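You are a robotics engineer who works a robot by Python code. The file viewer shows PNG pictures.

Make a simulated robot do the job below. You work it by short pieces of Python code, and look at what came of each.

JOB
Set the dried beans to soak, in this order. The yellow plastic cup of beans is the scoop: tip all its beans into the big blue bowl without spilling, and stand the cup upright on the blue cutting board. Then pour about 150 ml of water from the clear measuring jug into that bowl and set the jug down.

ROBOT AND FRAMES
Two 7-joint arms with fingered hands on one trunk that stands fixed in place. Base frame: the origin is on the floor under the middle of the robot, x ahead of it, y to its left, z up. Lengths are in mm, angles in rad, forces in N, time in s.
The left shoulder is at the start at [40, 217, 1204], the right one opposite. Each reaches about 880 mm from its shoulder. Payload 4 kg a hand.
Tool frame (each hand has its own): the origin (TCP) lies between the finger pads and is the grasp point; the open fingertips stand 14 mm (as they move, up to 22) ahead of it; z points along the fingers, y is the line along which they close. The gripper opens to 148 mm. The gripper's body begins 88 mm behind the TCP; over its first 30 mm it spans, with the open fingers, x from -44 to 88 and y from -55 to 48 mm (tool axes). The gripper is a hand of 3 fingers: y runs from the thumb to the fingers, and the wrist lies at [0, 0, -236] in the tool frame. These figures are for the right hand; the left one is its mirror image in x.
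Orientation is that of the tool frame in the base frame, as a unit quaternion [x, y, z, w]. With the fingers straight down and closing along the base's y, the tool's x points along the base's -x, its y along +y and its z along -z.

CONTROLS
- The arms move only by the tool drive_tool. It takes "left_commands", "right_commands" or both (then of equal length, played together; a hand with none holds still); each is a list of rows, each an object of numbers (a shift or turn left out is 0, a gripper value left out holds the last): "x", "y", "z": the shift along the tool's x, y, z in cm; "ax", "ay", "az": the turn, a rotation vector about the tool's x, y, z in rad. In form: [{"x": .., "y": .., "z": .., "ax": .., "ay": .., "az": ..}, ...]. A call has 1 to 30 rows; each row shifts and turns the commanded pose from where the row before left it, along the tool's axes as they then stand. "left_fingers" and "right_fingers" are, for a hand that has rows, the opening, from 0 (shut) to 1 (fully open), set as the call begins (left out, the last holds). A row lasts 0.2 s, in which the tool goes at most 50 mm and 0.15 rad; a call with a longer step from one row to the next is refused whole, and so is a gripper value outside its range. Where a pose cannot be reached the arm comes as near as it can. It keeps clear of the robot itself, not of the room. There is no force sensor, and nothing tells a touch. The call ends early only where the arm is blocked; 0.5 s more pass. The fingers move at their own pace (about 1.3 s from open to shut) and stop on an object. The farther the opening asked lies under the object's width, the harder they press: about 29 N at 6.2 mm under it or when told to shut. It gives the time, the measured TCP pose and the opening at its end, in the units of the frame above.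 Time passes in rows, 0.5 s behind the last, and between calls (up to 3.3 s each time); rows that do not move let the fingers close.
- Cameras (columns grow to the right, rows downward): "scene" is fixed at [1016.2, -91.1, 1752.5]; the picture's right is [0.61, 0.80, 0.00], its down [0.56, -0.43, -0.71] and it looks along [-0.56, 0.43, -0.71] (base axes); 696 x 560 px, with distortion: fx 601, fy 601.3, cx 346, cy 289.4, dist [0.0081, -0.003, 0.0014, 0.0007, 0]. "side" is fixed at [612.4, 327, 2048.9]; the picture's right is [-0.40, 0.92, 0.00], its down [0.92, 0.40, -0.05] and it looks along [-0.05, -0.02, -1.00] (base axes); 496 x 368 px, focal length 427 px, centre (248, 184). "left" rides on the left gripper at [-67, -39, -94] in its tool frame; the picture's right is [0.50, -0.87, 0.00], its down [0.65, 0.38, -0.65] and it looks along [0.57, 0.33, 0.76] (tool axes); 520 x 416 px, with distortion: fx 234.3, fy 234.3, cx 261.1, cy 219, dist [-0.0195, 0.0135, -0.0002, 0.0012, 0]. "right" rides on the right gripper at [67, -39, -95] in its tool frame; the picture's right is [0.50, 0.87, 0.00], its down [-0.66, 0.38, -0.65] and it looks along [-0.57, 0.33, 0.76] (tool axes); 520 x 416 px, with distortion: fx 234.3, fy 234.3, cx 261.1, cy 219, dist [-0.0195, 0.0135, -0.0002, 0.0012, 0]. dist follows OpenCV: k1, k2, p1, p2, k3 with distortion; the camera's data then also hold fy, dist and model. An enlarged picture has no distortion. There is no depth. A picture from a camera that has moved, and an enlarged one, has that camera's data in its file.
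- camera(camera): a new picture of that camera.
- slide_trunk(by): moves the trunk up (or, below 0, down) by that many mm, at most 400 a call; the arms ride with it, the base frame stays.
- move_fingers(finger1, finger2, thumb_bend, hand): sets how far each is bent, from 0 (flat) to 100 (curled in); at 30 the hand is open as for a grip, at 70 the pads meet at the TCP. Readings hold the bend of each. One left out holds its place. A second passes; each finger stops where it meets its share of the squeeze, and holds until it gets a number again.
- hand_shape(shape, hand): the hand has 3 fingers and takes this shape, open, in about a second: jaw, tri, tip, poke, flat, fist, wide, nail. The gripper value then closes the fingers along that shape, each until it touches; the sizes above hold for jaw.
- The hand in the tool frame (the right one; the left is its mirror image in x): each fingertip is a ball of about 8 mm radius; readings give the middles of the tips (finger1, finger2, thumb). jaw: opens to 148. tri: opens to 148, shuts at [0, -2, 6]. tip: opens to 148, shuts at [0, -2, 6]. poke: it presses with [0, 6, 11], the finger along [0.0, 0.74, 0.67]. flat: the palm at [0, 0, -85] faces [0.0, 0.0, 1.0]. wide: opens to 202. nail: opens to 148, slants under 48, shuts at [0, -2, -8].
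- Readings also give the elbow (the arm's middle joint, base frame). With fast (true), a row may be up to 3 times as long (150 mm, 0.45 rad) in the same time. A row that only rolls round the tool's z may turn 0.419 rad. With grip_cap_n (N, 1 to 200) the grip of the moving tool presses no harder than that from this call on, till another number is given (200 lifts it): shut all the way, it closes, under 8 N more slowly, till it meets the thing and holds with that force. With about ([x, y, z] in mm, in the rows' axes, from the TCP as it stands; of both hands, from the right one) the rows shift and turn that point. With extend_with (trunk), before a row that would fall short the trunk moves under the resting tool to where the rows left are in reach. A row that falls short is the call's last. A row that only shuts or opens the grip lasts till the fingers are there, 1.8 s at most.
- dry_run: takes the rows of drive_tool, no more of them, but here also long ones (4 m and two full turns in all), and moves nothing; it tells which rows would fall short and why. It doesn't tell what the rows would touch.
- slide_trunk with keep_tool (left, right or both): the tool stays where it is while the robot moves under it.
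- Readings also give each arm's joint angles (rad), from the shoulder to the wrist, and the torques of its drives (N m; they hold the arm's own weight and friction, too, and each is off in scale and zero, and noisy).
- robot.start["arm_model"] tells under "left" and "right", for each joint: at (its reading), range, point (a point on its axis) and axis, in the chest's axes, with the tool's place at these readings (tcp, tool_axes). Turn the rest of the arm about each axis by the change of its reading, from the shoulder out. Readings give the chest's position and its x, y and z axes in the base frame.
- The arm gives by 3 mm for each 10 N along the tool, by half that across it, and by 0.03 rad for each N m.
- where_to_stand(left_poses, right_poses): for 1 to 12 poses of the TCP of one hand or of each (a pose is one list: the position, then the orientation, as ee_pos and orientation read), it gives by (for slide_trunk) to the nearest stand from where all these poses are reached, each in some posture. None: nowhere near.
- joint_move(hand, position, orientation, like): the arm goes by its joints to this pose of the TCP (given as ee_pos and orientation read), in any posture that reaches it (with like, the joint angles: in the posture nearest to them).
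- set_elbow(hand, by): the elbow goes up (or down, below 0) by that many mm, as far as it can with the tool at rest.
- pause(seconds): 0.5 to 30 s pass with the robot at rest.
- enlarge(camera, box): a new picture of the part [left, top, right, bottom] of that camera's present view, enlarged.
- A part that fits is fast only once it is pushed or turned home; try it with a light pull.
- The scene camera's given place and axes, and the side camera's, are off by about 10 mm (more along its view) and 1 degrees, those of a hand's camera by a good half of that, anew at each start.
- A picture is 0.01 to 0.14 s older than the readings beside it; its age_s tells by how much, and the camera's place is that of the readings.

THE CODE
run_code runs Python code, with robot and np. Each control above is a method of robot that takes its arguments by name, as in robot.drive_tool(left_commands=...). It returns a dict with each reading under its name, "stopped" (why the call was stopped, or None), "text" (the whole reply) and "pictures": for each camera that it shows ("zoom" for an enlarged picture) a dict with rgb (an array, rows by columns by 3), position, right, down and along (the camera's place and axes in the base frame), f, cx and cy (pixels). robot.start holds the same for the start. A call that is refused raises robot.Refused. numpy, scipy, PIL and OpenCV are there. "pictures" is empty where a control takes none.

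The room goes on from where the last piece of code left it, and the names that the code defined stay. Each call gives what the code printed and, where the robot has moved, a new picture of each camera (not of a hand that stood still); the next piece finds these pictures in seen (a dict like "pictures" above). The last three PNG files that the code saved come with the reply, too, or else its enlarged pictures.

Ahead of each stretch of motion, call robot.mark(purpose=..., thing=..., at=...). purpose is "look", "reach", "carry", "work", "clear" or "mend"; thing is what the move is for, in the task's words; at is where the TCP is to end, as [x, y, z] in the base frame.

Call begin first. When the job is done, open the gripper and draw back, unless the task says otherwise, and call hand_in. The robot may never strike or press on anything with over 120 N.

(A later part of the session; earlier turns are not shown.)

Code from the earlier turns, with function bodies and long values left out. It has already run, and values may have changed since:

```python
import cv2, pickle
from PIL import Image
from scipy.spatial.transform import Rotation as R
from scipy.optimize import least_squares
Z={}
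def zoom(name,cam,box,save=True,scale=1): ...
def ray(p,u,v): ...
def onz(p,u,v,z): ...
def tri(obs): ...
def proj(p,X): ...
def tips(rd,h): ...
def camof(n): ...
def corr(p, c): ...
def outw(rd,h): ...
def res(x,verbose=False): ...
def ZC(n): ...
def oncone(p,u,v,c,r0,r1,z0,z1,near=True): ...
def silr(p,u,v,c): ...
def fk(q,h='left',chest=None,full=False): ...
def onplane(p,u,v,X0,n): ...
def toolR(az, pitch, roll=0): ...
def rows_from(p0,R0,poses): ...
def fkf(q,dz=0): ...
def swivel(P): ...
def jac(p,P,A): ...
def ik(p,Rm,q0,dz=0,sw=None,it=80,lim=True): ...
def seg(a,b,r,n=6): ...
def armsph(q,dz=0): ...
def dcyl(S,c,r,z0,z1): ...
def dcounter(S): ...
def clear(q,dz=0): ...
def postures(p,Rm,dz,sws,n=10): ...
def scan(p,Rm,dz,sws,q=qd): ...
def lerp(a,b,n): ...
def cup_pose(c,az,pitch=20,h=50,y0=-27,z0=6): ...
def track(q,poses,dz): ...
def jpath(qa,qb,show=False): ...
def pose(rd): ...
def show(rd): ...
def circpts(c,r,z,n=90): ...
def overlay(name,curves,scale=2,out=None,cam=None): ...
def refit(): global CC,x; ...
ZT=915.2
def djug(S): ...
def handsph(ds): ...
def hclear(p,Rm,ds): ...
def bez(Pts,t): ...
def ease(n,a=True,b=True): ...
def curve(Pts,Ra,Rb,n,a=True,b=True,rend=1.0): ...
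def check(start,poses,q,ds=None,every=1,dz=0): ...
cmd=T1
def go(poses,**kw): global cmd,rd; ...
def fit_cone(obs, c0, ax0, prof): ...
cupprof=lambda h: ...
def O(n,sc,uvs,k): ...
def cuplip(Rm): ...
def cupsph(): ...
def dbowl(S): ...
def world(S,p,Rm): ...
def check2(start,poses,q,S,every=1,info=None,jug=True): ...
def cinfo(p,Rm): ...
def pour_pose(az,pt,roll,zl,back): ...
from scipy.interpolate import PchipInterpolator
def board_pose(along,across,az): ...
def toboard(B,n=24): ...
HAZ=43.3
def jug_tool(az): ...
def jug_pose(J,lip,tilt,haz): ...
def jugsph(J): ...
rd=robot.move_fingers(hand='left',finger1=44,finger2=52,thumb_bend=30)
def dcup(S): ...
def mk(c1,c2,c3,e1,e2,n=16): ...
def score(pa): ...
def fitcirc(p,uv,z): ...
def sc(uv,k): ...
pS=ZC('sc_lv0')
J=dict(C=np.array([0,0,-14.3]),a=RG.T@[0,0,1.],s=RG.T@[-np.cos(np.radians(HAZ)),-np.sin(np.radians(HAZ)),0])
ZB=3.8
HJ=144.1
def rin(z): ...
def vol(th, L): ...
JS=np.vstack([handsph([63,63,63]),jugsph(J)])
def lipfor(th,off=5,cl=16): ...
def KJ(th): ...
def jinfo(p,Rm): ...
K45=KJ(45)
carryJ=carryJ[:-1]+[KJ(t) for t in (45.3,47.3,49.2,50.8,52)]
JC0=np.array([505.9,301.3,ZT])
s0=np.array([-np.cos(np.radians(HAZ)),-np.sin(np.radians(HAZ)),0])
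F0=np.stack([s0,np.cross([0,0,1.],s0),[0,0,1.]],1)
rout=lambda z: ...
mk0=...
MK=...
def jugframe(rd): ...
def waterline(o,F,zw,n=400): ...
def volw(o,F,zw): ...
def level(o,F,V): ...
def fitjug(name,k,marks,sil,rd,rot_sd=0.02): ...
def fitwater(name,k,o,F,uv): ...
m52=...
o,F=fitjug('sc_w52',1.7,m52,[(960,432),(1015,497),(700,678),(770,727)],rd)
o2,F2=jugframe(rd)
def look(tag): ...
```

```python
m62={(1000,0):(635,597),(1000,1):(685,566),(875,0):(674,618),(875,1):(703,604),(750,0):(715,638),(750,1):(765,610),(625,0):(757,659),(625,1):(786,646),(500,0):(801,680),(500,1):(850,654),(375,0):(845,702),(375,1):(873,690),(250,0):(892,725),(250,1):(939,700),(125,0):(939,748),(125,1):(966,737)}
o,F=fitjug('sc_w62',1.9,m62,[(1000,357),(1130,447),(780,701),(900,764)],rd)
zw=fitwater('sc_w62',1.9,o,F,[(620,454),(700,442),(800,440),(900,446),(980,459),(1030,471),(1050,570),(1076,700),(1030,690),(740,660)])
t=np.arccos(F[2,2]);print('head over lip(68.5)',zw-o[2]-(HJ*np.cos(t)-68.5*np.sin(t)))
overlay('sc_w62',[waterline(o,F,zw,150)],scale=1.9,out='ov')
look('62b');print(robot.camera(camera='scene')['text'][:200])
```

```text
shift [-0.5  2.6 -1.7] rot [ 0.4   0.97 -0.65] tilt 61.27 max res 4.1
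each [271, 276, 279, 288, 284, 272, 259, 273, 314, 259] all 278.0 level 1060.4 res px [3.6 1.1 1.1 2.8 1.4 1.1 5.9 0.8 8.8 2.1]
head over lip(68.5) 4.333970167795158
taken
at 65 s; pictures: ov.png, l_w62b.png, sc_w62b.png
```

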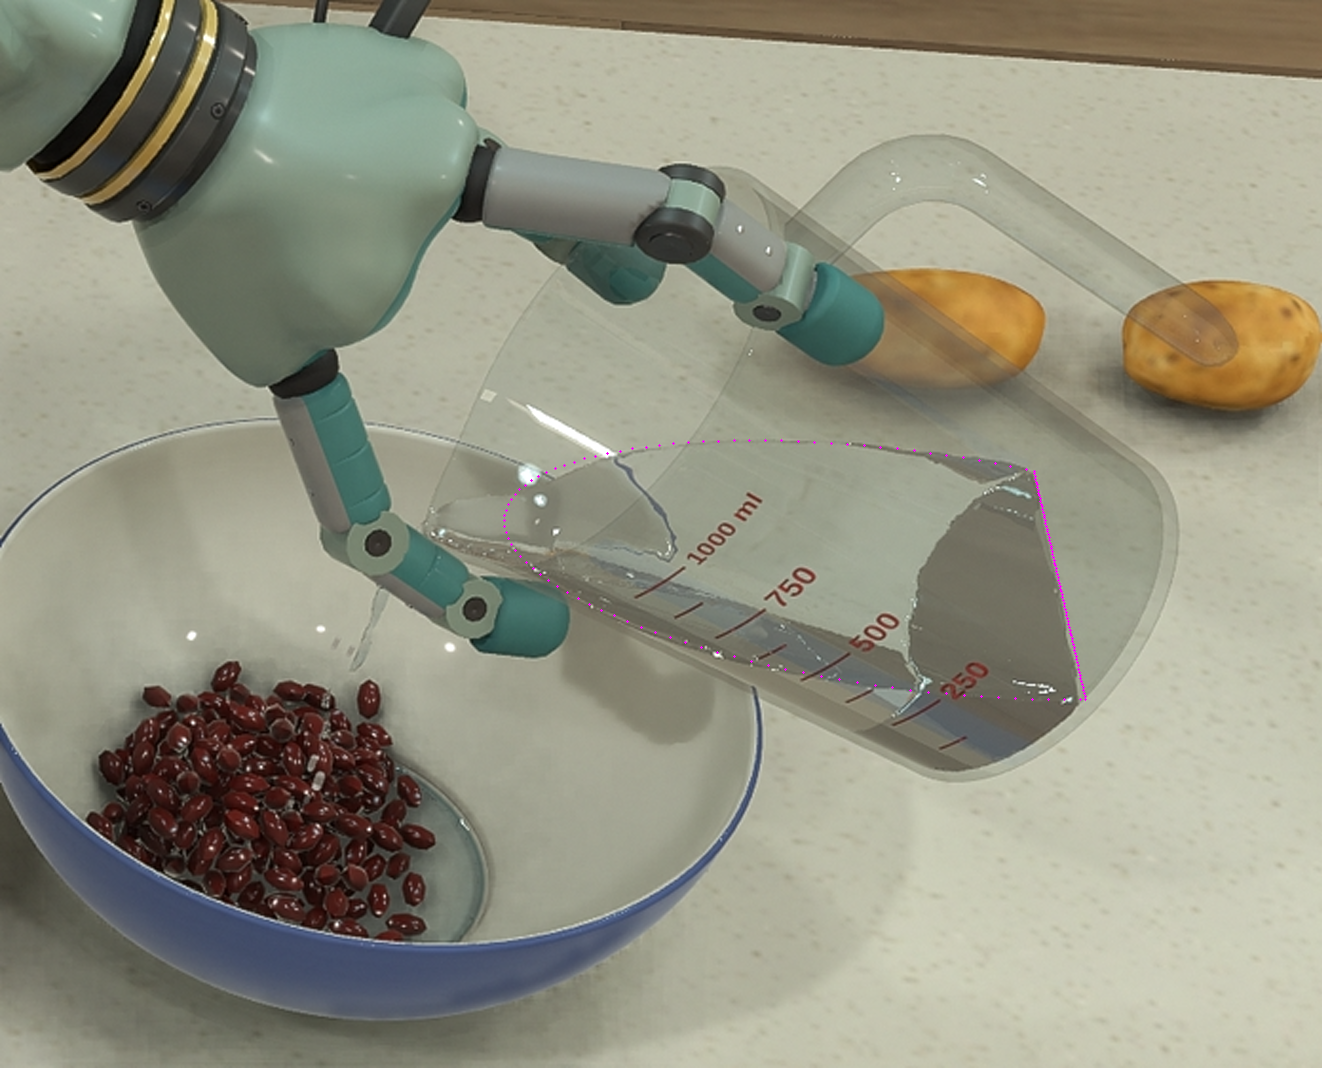

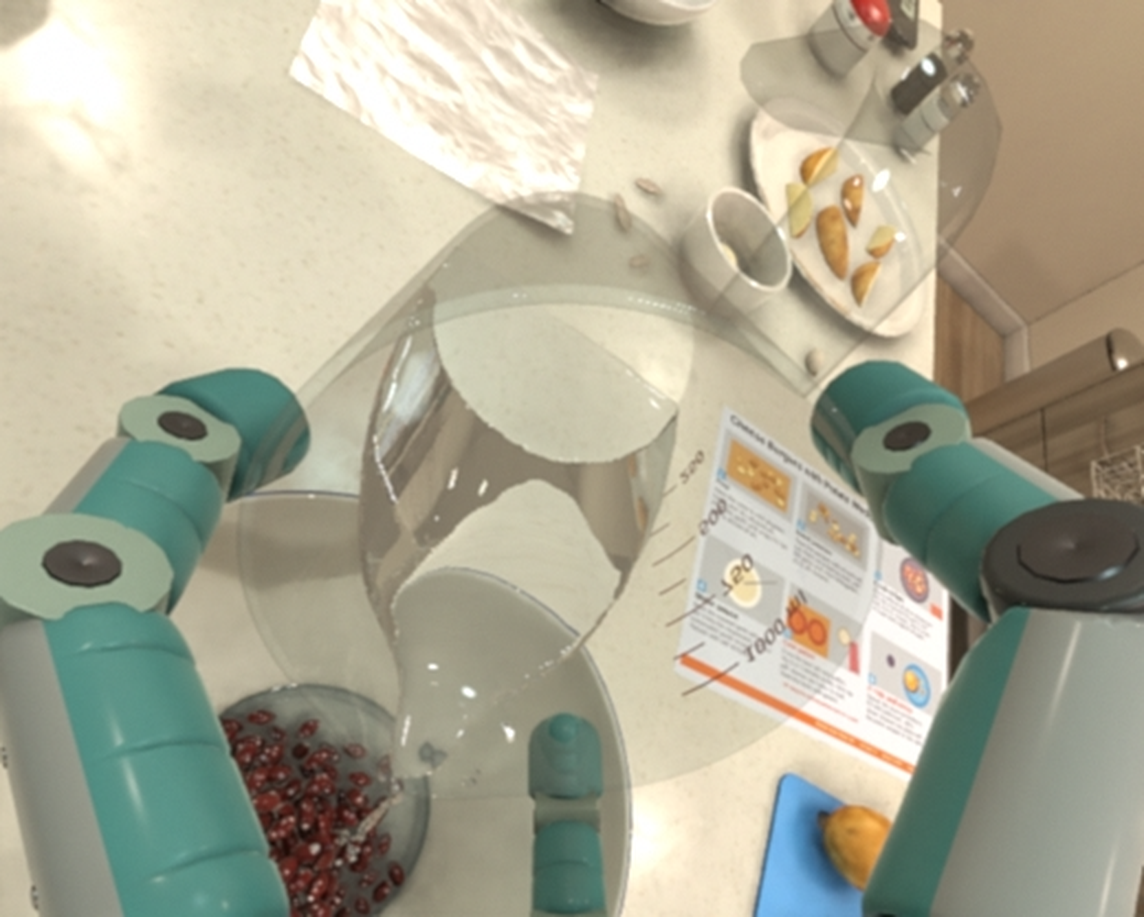

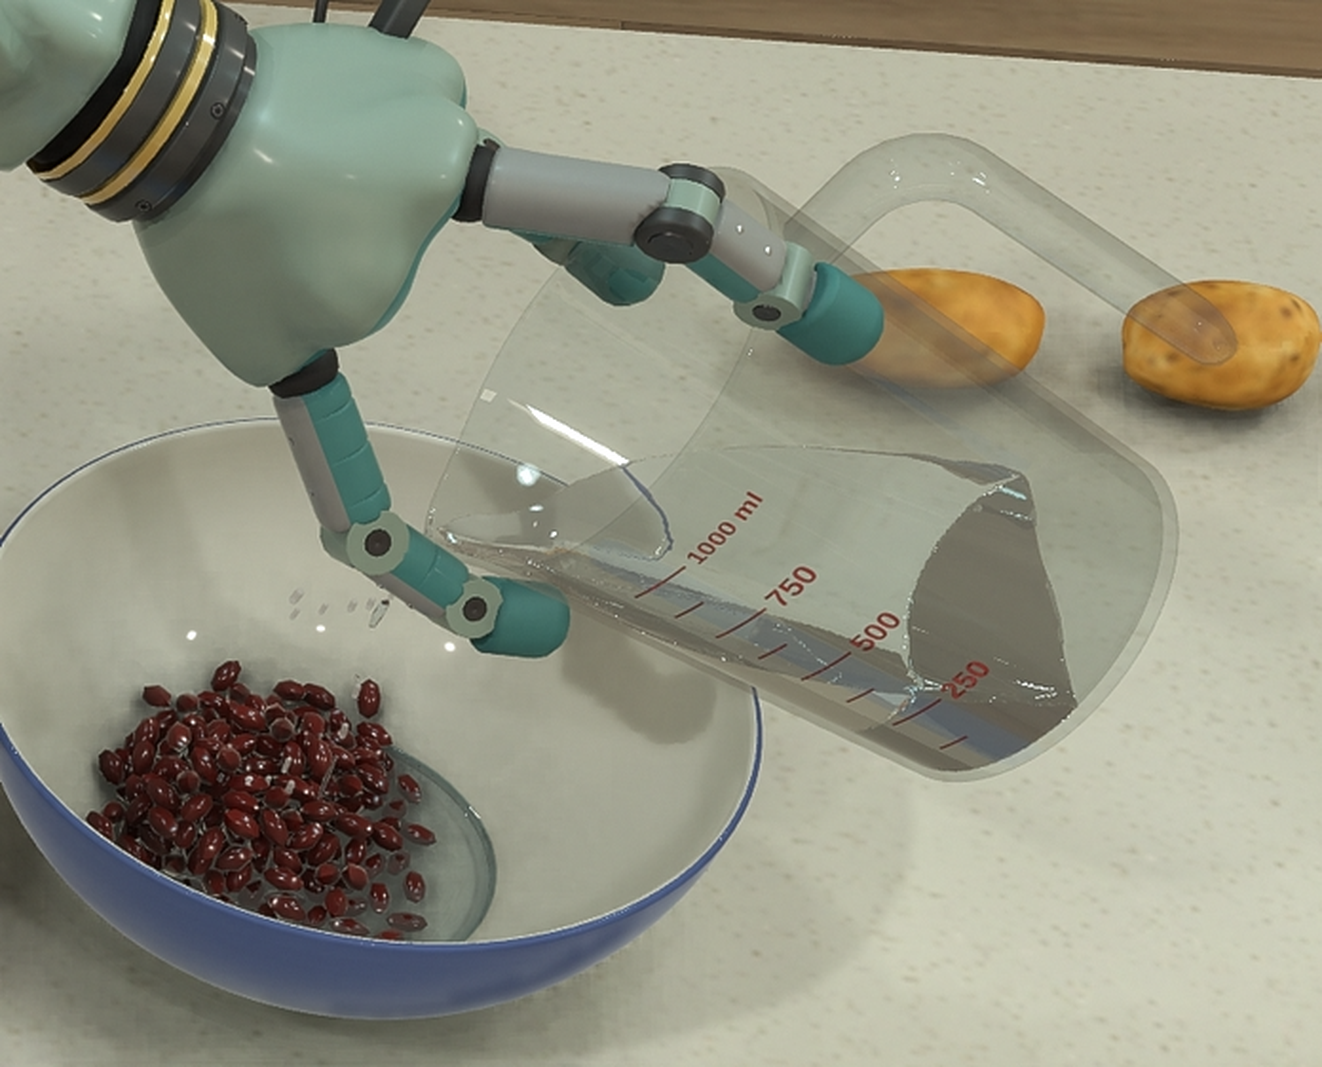

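```python
def camfit(name,k,marks,sil,circs,rd_):
    # jug pose in the picture's (corrected) camera world
    p=ZC(name);o0,F0_=rd_
    def get(z): F=R.from_rotvec(z[3:]).as_matrix()@F0_;return o0+F0_@[0,0,124]+z[:3]-F@[0,0,124],F
    ang=np.linspace(0,2*np.pi,1500)
    def f(z):
        o,F=get(z);r=list(z[:3]/4.)+list(z[3:]/.04)
        for (kk,i),(u,v) in marks.items(): r+=list((proj(p,o+F@MK[kk][i])[0]*k-[u,v])/1.5)
        for u,v in sil:
            oo,d=ray(p,u/k,v/k);a=F[:,2];n=np.cross(d,a);n/=np.linalg.norm(n);m=np.cross(n,d);h=((oo-o)@m)/(a@m)
            hs=np.linspace(0,144,145);cc=o+np.outer(hs,a)-oo;t=((0-cc@a)/(-(d@a)));X=oo+np.outer((cc@a)/(d@a),d);r.append((np.linalg.norm(X-(cc+oo),axis=1)-rout(hs)).min()/.5)
        for (z_,r_),uvs in circs:
            for u,v in uvs:
                oo,d=ray(p,u/k,v/k);a=F[:,2];cc=o+a*z_;X=oo+d*((cc-oo)@a)/(d@a);r.append((np.linalg.norm(X-cc)-r_)/.5)
        return np.array(r)
    so=least_squares(f,np.zeros(6),x_scale=[1,1,1,.01,.01,.01],loss='soft_l1');o,F=get(so.x)
    print(name,'shift',so.x[:3].round(1),'rot',np.degrees(so.x[3:]).round(2),'res',so.fun[6:].round(1))
    return o,F
def wallpts(name,k,o,F,uv,near=False,inset=0):
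    p=ZC(name);out=[]
    for u,v in uv:
        oo,d=ray(p,u/k,v/k);oo=F.T@(oo-o);d=F.T@d
        a0=rin(oo[2])-inset;a1=.064*d[2];ts=np.sort(np.roots([d[:2]@d[:2]-a1*a1,2*(oo[:2]@d[:2]-a0*a1),oo[:2]@oo[:2]-a0*a0]).real)
        X=oo+d*ts[0 if near else 1]
        if X[2]<ZB: X=oo+d*(ZB-oo[2])/d[2]
        out.append(X)
    return np.array(out)
def frame_of(name):
    # nominal jug frame from the hand camera's own pose in that picture
    p=Z[name];A=np.stack([p['right'],p['down'],p['along']],1);U,_,Vt=np.linalg.svd(A);A=U@Vt
    return np.array(p['position'])+A@_oc,A@_Fc
p=Z['l_w62'];A=np.stack([p['right'],p['down'],p['along']],1);U,_,Vt=np.linalg.svd(A);A=U@Vt;o2,F2=jugframe(rd);_oc=A.T@(o2-p['position']);_Fc=A.T@F2
mj4={(1000,0):(686,693),(1000,1):(742,661),(875,0):(676,658),(875,1):(708,641),(750,0):(669,624),(750,1):(719,594),(625,0):(662,592),(625,1):(689,576),(500,0):(656,562),(500,1):(698,534),(375,0):(650,536),(375,1):(674,521)}
ml52={(1000,0):(682,695),(1000,1):(738,663),(875,0):(674,659),(875,1):(704,643),(750,0):(666,626),(750,1):(715,596),(625,0):(659,594),(625,1):(686,578),(500,0):(653,565),(500,1):(695,536)}
oj,Fj=camfit('l_j4',2.2,mj4,[(350,341),(420,270),(700,272),(800,371)],[((1.5,50.3),[(560,186)]),((143.6,59.7),[(240,540),(888,540),(560,302)])],frame_of('l_j4'))
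W=wallpts('l_j4',2.2,oj,Fj,[(398,370),(727,370),(562,533),(450,486),(680,483)]);print(W.round(1),[round(vol(0,z_)) for z_ in W[:,2]])
o5,F5=camfit('l_w52',2.2,ml52,[(350,340),(420,270),(700,277),(800,376)],[((1.5,50.3),[(556,190)]),((143.6,59.7),[(238,540),(556,302)])],frame_of('l_w52'))
def gauge(name,o,F,uv,k=2.2):
    W=wallpts(name,k,o,F,uv);zz=o[2]+W@F[2];print(name,'tilt',np.degrees(np.arccos(F[2,2])).round(2),'levels',zz.round(1),'vols',[round(volw(o,F,z_)) for z_ in zz]);return W
W=gauge('l_w52',o5,F5,[(367,470),(385,570),(420,622),(490,651),(560,634),(630,570),(670,495),(695,390),(560,262),(625,310),(690,356)]);print(W.round(1))
for n in ('l_w52','l_w62','l_w62b'):
    im=cv2.resize(Z[n]['rgb'],None,fx=2.2,fy=2.2,interpolation=cv2.INTER_CUBIC)[180:830,320:770];im=cv2.resize(im,None,fx=2,fy=2,interpolation=cv2.INTER_CUBIC)
    Image.fromarray(np.clip((im-110.)*1.8+110,0,255).astype(np.uint8)).save('crop_'+n+'.png')
```

```text
l_j4 shift [ 1.2 -2.2 -0.8] rot [0.74 0.42 0.75] res [-0.4  0.1 -0.1  0.1  0.9 -0.   0.2  0.1  0.3  0.1 -0.5 -0.8  0.4  0.5  0.1  0.4 -0.1  1.1  0.1 -0.1  0.  -0.2 -0.9 -0.2  1.1 -0.8 -1.   0.3 -0.2
  0.2  1.2 -0.9]
[[ 20.8 -45.6  37.7]
 [-36.9  34.8  46.9]
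 [ 41.4  28.7  41.7]
 [ 48.3 -13.6  38.3]
 [  1.4  50.5  42.7]] [257, 330, 289, 261, 296]
l_w52 shift [ 1.4 -1.6 -1.8] rot [-0.06  0.03  0.81] res [-0.2 -0.2 -0.1 -0.2 -0.1  0.4  0.5 -0.1  0.1 -0.1 -0.1 -0.9  0.3  0.5 -0.   0.4 -0.1  0.5 -0.   0.1  1.  -0.6 -0.4  0.7 -0.2 -0.  -0.6]
l_w52 tilt 51.72 levels [1073.5 1073.  1072.7 1072.2 1072.6 1073.4 1074.2 1078.3 1074.2 1074.2 1074.6] vols [278, 272, 269, 263, 268, 277, 285, 333, 285, 285, 290]
[[ 32.3 -41.6  76.9]
 [ 47.  -26.1  94.8]
 [ 53.  -11.5 101.9]
 [ 53.1  11.1 101.1]
 [ 44.2  30.3  90.5]
 [ 25.1  45.6  67.7]
 [  5.2  50.3  43.8]
 [-21.4  43.9  16.7]
 [-26.2 -16.    3.8]
 [-26.3  10.6   3.8]
 [-26.9  39.4   3.8]]
at 65 s; pictures: crop_l_w52.png, crop_l_w62.png, crop_l_w62b.png
```

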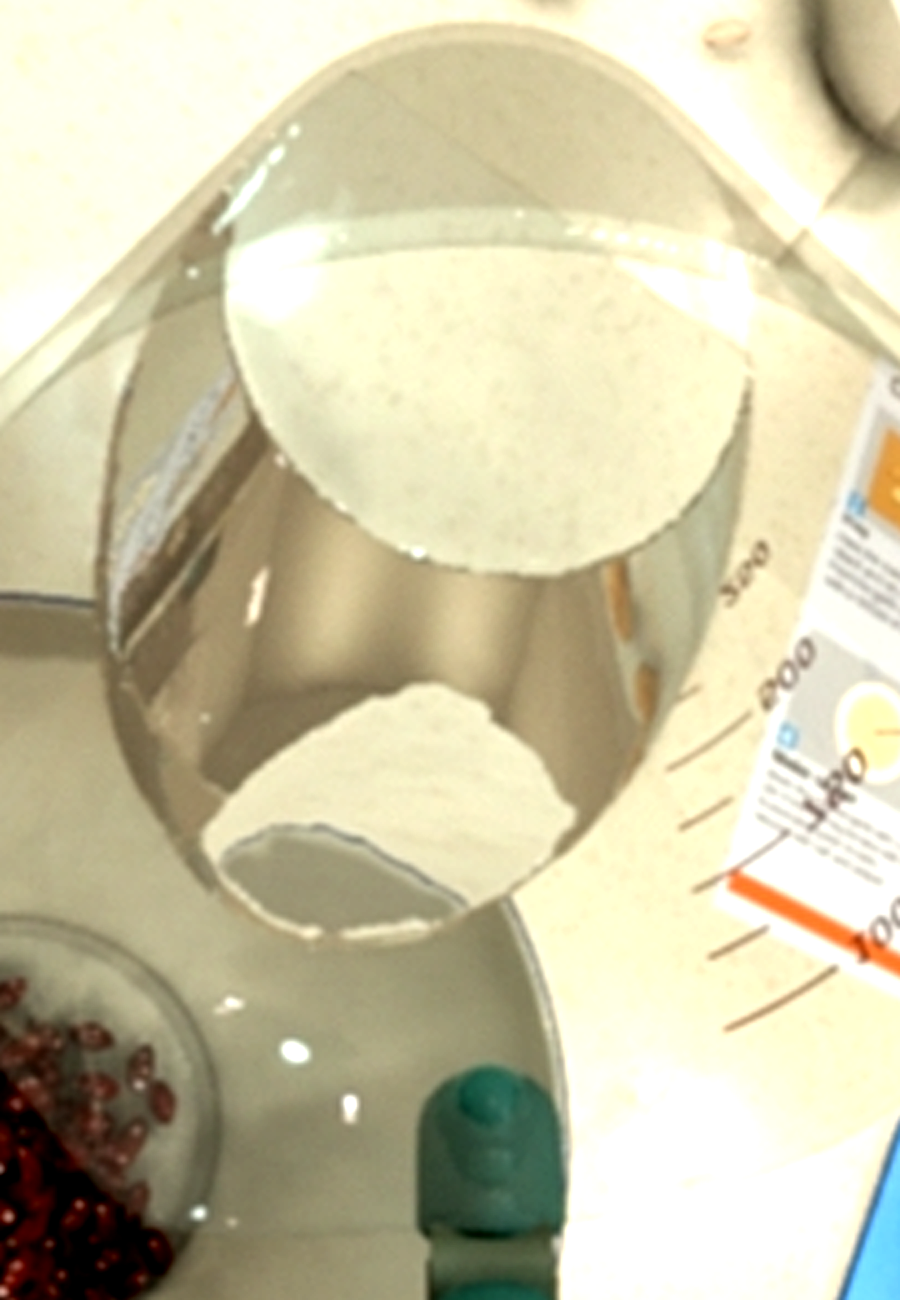

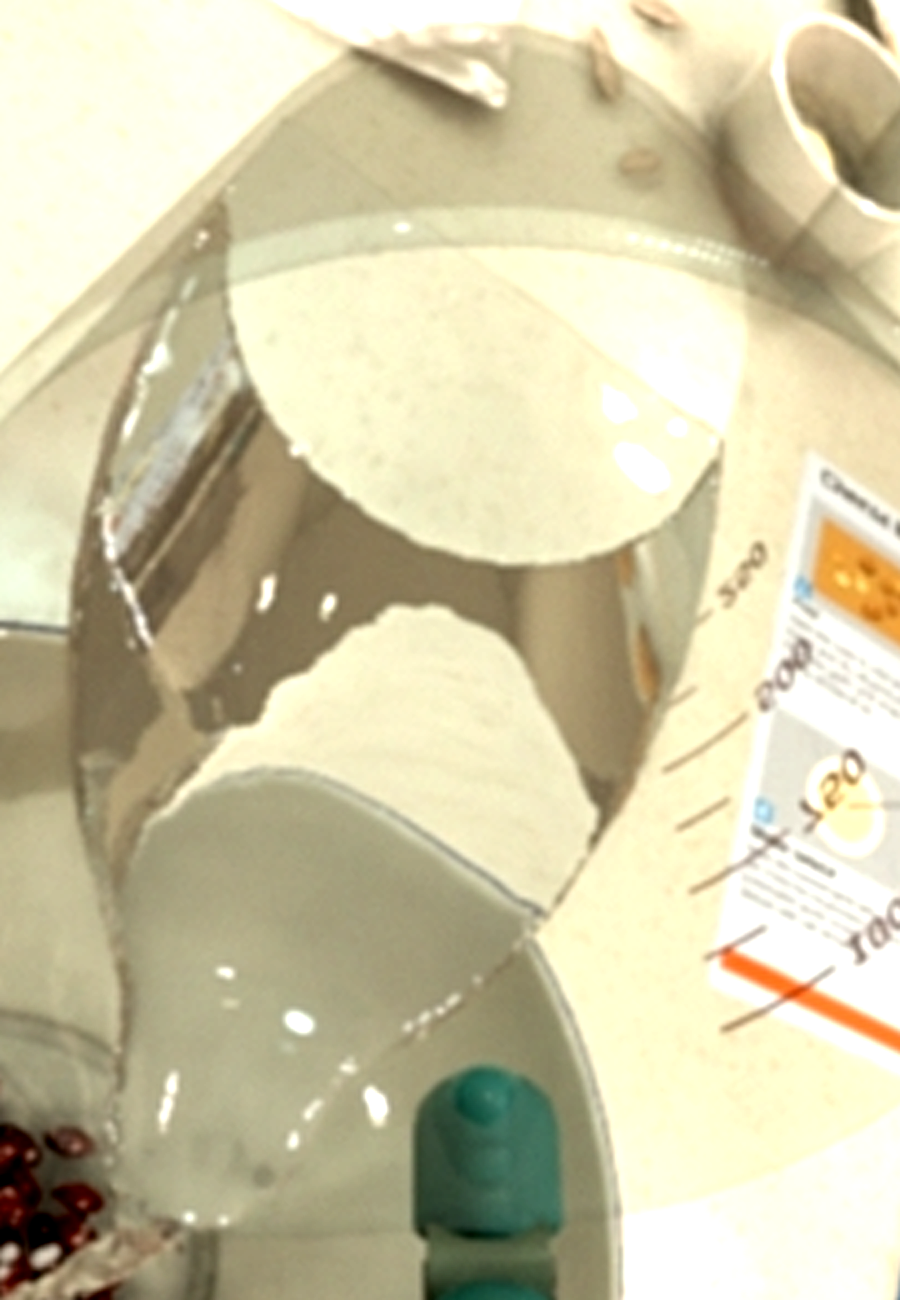

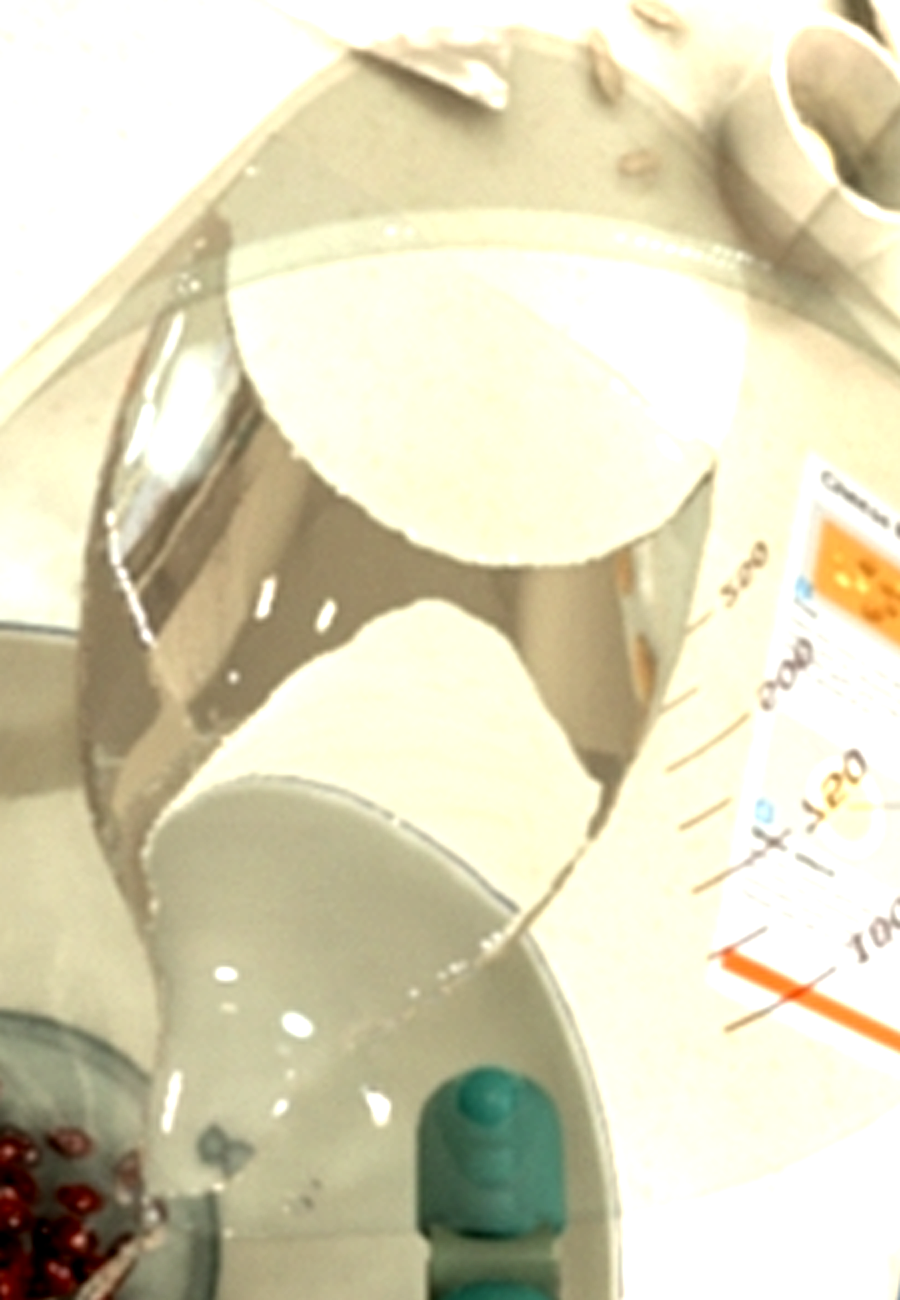

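```python
def planevol(W):
    c=W.mean(0);n=np.linalg.svd(W-c)[2][2];n*=np.sign(n[2]);th=np.degrees(np.arccos(n[2]))
    return round(vol(th,c@n),1),round(th,2),round(np.degrees(np.arctan2(-n[1],-n[0])),1),((W-c)@n).round(1)
def cr(uv): return [(320+x_/2,180+y_/2) for x_,y_ in uv]
def relframe(name,ref,o,F):
    a,b_=ZC(ref),ZC(name);A=np.stack([a['right'],a['down'],a['along']],1);B_=np.stack([b_['right'],b_['down'],b_['along']],1);T=B_@A.T
    return b_['position']+T@(o-a['position']),T@F
PTS={'l_w52':[(355,72),(545,205),(625,265),(745,352),(97,560),(120,735),(210,887),(345,947),(515,890),(625,775),(700,630)],
'l_w62':[(290,120),(470,252),(715,432),(70,670),(85,810),(550,908),(620,805),(685,655)],
'l_w62b':[(430,245),(650,410),(712,460),(78,690),(98,830),(530,920),(610,810),(680,645)]}
for n,uv in PTS.items():
    o,F=relframe(n,'l_w52',o5,F5)
    for ins in (0,.6): print(n,ins,planevol(wallpts(n,2.2,o,F,cr(uv),inset=ins)))
    gauge(n,o,F,cr(uv))
print('upright',planevol(wallpts('l_j4',2.2,oj,Fj,[(398,370),(727,370),(562,533),(450,486),(680,483),(420,445),(708,440)])))
o,F=fitjug('sc_w62b',1.9,m62,[(1000,357),(1130,447)],rd)
zw=fitwater('sc_w62b',1.9,o,F,[(630,463),(700,450),(800,446),(900,453),(980,463),(1024,477),(1048,590),(1075,706)])
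zw=fitwater('sc_w62',1.9,o,F,[(620,454),(700,442),(800,440),(900,446),(980,459),(1030,471),(1050,570),(1076,700)])
```

```text
l_w52 0 (np.float64(280.2), np.float64(50.49), np.float64(1.2), array([-0.3, -0.1, -0.4,  1.2,  0.4, -0.1, -0. ,  0.2, -0. , -0.3, -0.5]))
l_w52 0.6 (np.float64(288.5), np.float64(50.76), np.float64(1.4), array([-0.7, -0.6, -1. ,  2.4,  1.2,  0.1, -0.2, -0.1, -0.3, -0.5, -0.4]))
l_w52 tilt 51.72 levels [1074.1 1074.8 1074.8 1076.8 1072.8 1072.1 1072.1 1072.7 1073.3 1073.7 1074.2] vols [284, 292, 292, 314, 270, 262, 262, 269, 275, 280, 285]
l_w62 0 (np.float64(272.5), np.float64(60.18), np.float64(-0.4), array([ 0.1, -0.2, -0.7,  0.5, -0.4, -0.6,  0.1,  1.2]))
l_w62 0.6 (np.float64(280.1), np.float64(60.71), np.float64(-0.4), array([ 0. , -0.2, -0.7,  0.7, -0.6, -0.9,  0.1,  1.5]))
l_w62 tilt 61.64 levels [1062.  1061.6 1061.  1059.7 1058.4 1058.5 1059.7 1061.6] vols [295, 290, 283, 267, 251, 253, 268, 291]
l_w62b 0 (np.float64(249.8), np.float64(61.01), np.float64(0.1), array([ 0.3, -1.2,  0.2,  0.4, -0.3, -0.6,  0.3,  1.1]))
l_w62b 0.6 (np.float64(257.8), np.float64(61.36), np.float64(0.2), array([-0. , -1.5,  0.8,  0.7, -0.3, -1. ,  0.1,  1.2]))
l_w62b tilt 61.65 levels [1059.2 1058.  1059.4 1058.  1057.2 1057.4 1058.6 1059.9] vols [260, 246, 262, 246, 237, 240, 253, 268]
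upright (np.float64(283.4), np.float64(4.18), np.float64(139.7), array([-0. ,  2.1,  1.5,  0.5, -0.7, -1.1, -2.3]))
shift [-0.1  0.7 -0.8] rot [-0.23  0.43 -0.14] tilt 61.23 max res 1.4
each [245, 255, 266, 268, 271, 251, 249, 257] all 255.4 level 1059.3 res px [4.1 0.5 3.  3.2 3.9 1.6 2.6 0.8]
each [272, 278, 286, 296, 288, 280, 266, 280] all 279.0 level 1061.3 res px [3.4 0.8 2.1 3.8 2.6 0.6 3.7 0.5]
at 65 s; pictures: none, as the robot has not moved
```

```python
go([KJ(t) for t in np.linspace(62,68,16)[1:]]+[KJ(68)]*4);print(jinfo(*pose(rd)))
def look(tag):
    zoom('l_w'+tag,'left',[60,0,470,328],scale=2.2)
    zoom('sc_w'+tag,'scene',[470,170,660,340],scale=1.9)
    n='l_w'+tag
    im=cv2.resize(Z[n]['rgb'],None,fx=2.2,fy=2.2,interpolation=cv2.INTER_CUBIC)[180:830,320:770];im=cv2.resize(im,None,fx=2,fy=2,interpolation=cv2.INTER_CUBIC)
    Image.fromarray(np.clip((im-150.)*1.6+130,0,255).astype(np.uint8)).save('crop_'+n+'.png')
look('68')
```

```text
err [-0.5 -0.3 -0.6] [-0.31  0.    0.08]
t 72.5 stopped None pos [601.5, 650.0, 1103.7] quat [0.675, -0.486, 0.105, -0.545] open 108.6 bend [40.0, 41.0, 41.0] 
 tips [[-54.4, 33.3, 6.0], [53.4, 33.3, 6.3], [-0.6, -61.8, 6.2]] 
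 q [ 1.796  1.29  -1.883  1.639  0.799 -1.285 -1.74 ] sw 84 elbow [167.0, 558.9, 1222.3] chest [5.6, 2.9, 1204.6] 
 tq [14.59, -6.15, 6.86, -1.11, -1.31, -0.56, -0.21] {'jug': 139, 'ctr': 187, 'bowl': 100, 'rh': 367}
tilt 67.79 lip [   7.    6. 1044.]
at 74 s; pictures: scene, left, side, l_w68.png, sc_w68.png, crop_l_w68.png
```

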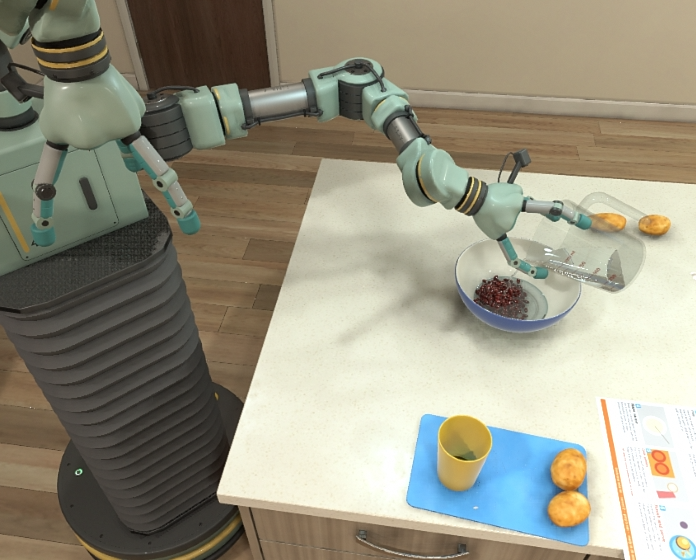

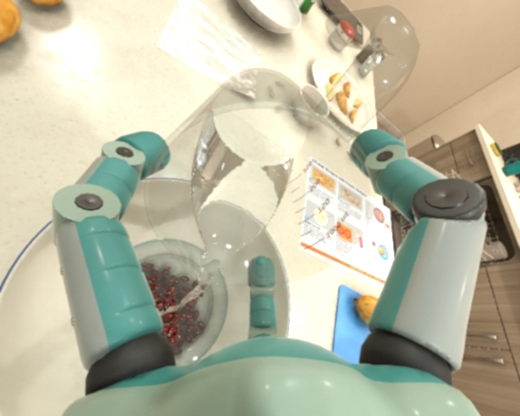

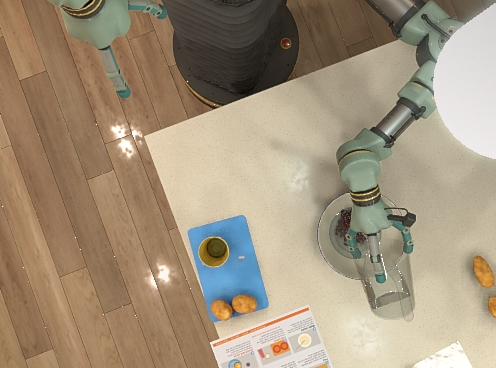

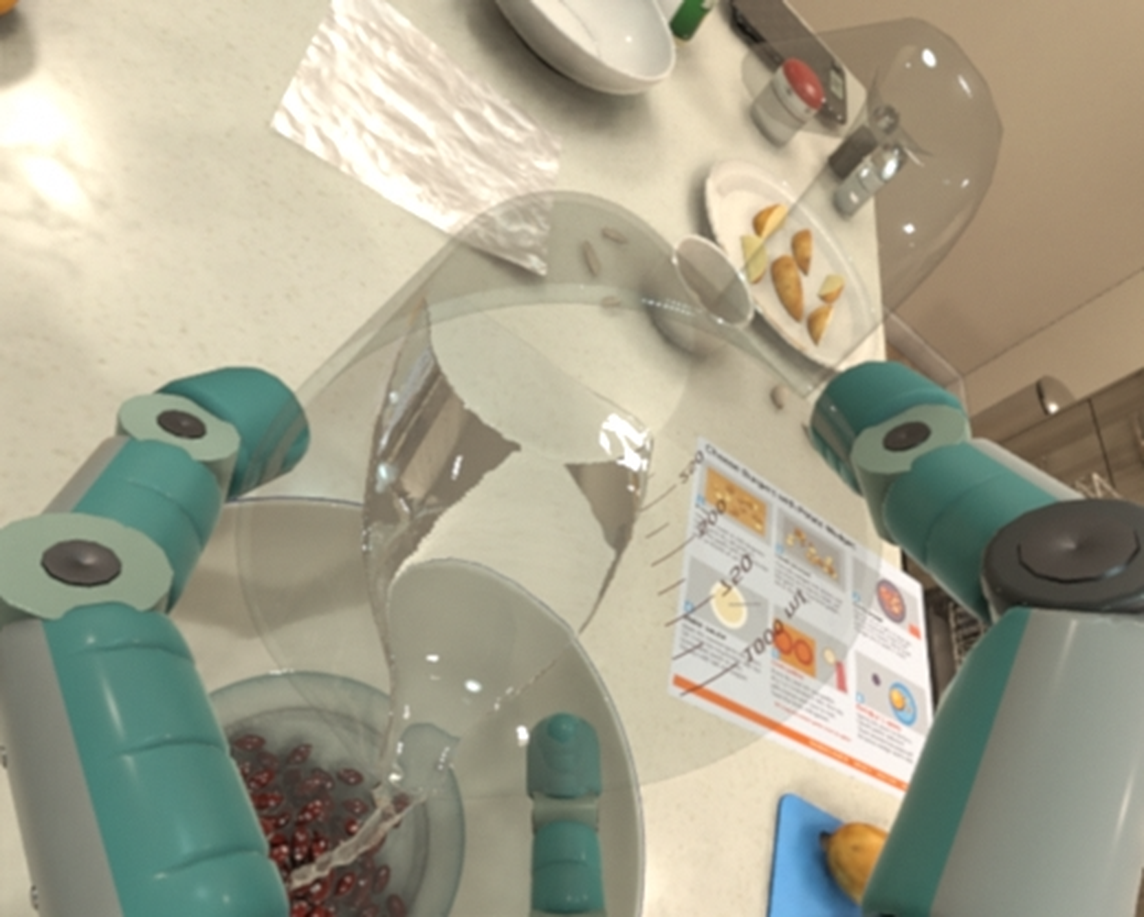

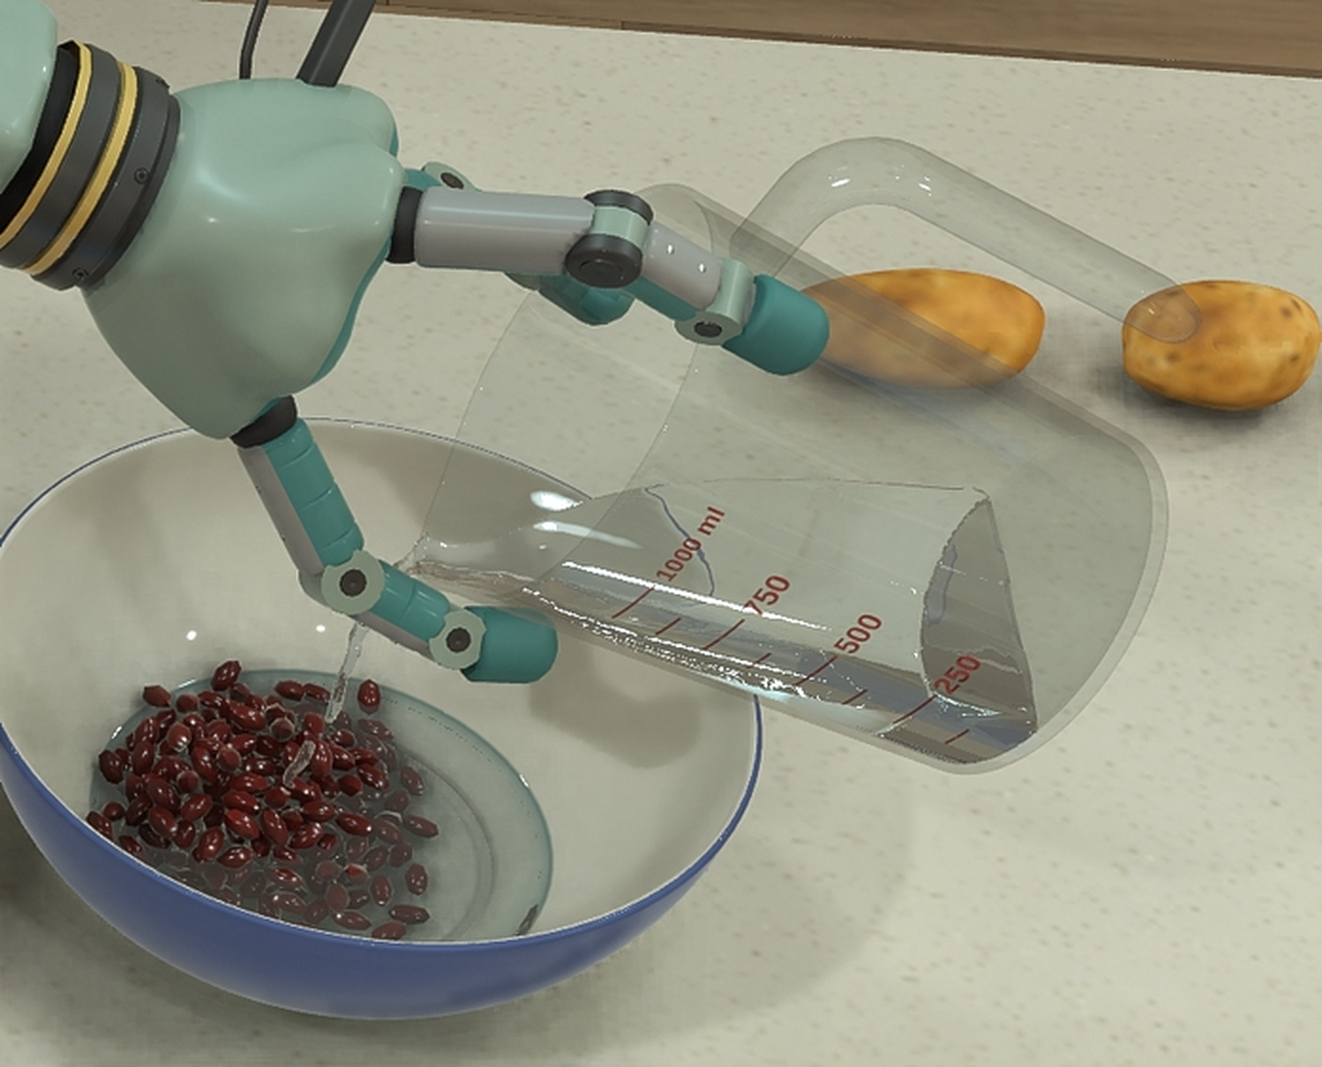

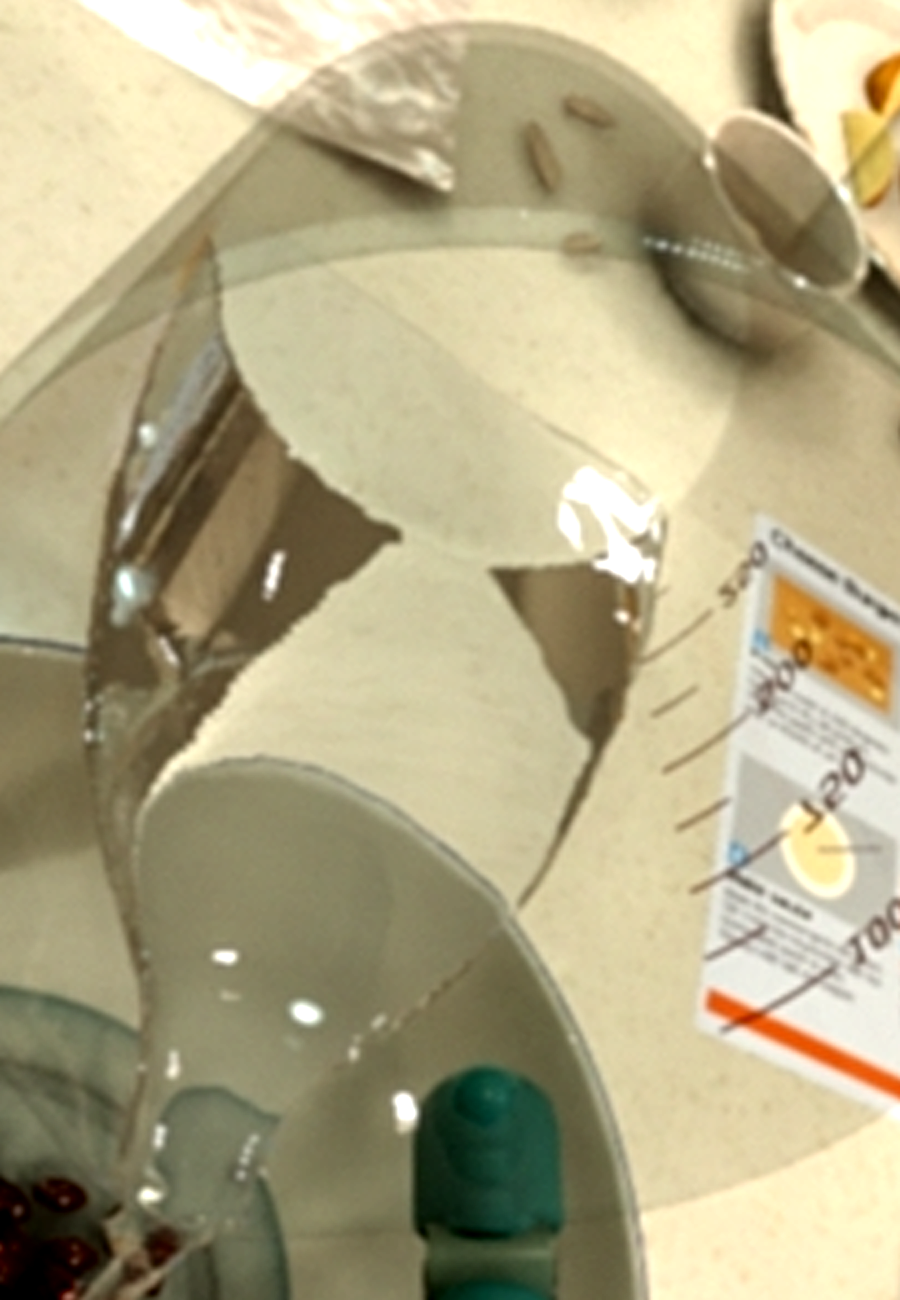

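```python
def lg(n,uv):
    o,F=relframe(n,'l_w52',o5,F5)
    for ins in (0,.6): print(n,ins,planevol(wallpts(n,2.2,o,F,cr(uv),inset=ins)))
    gauge(n,o,F,cr(uv))
lg('l_w68',[(330,268),(440,350),(570,437),(660,505),(86,690),(100,840),(520,908),(580,800),(638,670)])
m68={(1000,0):(612,618),(1000,1):(656,586),(875,0):(654,635),(875,1):(680,619),(750,0):(700,652),(750,1):(743,621),(625,1):(771,654),(500,0):(794,686),(500,1):(837,656),(375,0):(842,705),(375,1):(867,690),(250,0):(892,724),(250,1):(934,694),(125,0):(944,745),(125,1):(969,731)}
o,F=fitjug('sc_w68',1.9,m68,[(1000,367),(1110,426)],rd)
zw=fitwater('sc_w68',1.9,o,F,[(640,488),(720,480),(800,479),(900,483),(985,490),(1010,595),(1037,720)])
look('68b');print(robot.camera(camera='side')['text'])
```

```text
l_w68 0 (np.float64(184.7), np.float64(66.76), np.float64(-0.8), array([ 0.5, -0.3, -0. , -0.9,  0.3, -0.5, -0.1, -0.2,  1.3]))
l_w68 0.6 (np.float64(190.9), np.float64(67.28), np.float64(-0.8), array([ 0.4, -0.4, -0.1, -1. ,  0.5, -0.6, -0.4, -0.2,  1.7]))
l_w68 tilt 67.69 levels [1052.5 1051.4 1051.6 1050.5 1050.7 1049.6 1049.8 1050.1 1052.1] vols [203, 192, 193, 181, 184, 172, 175, 177, 199]
shift [-1.1 -0.4 -2. ] rot [-0.67 -0.31  0.05] tilt 67.55 max res 1.7
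each [177, 181, 184, 190, 197, 188, 192] all 185.4 level 1050.8 res px [4.4 1.4 0.7 1.8 3.5 1.1 2.1]
taken
at 81 s; pictures: l_w68b.png, sc_w68b.png, crop_l_w68b.png
```

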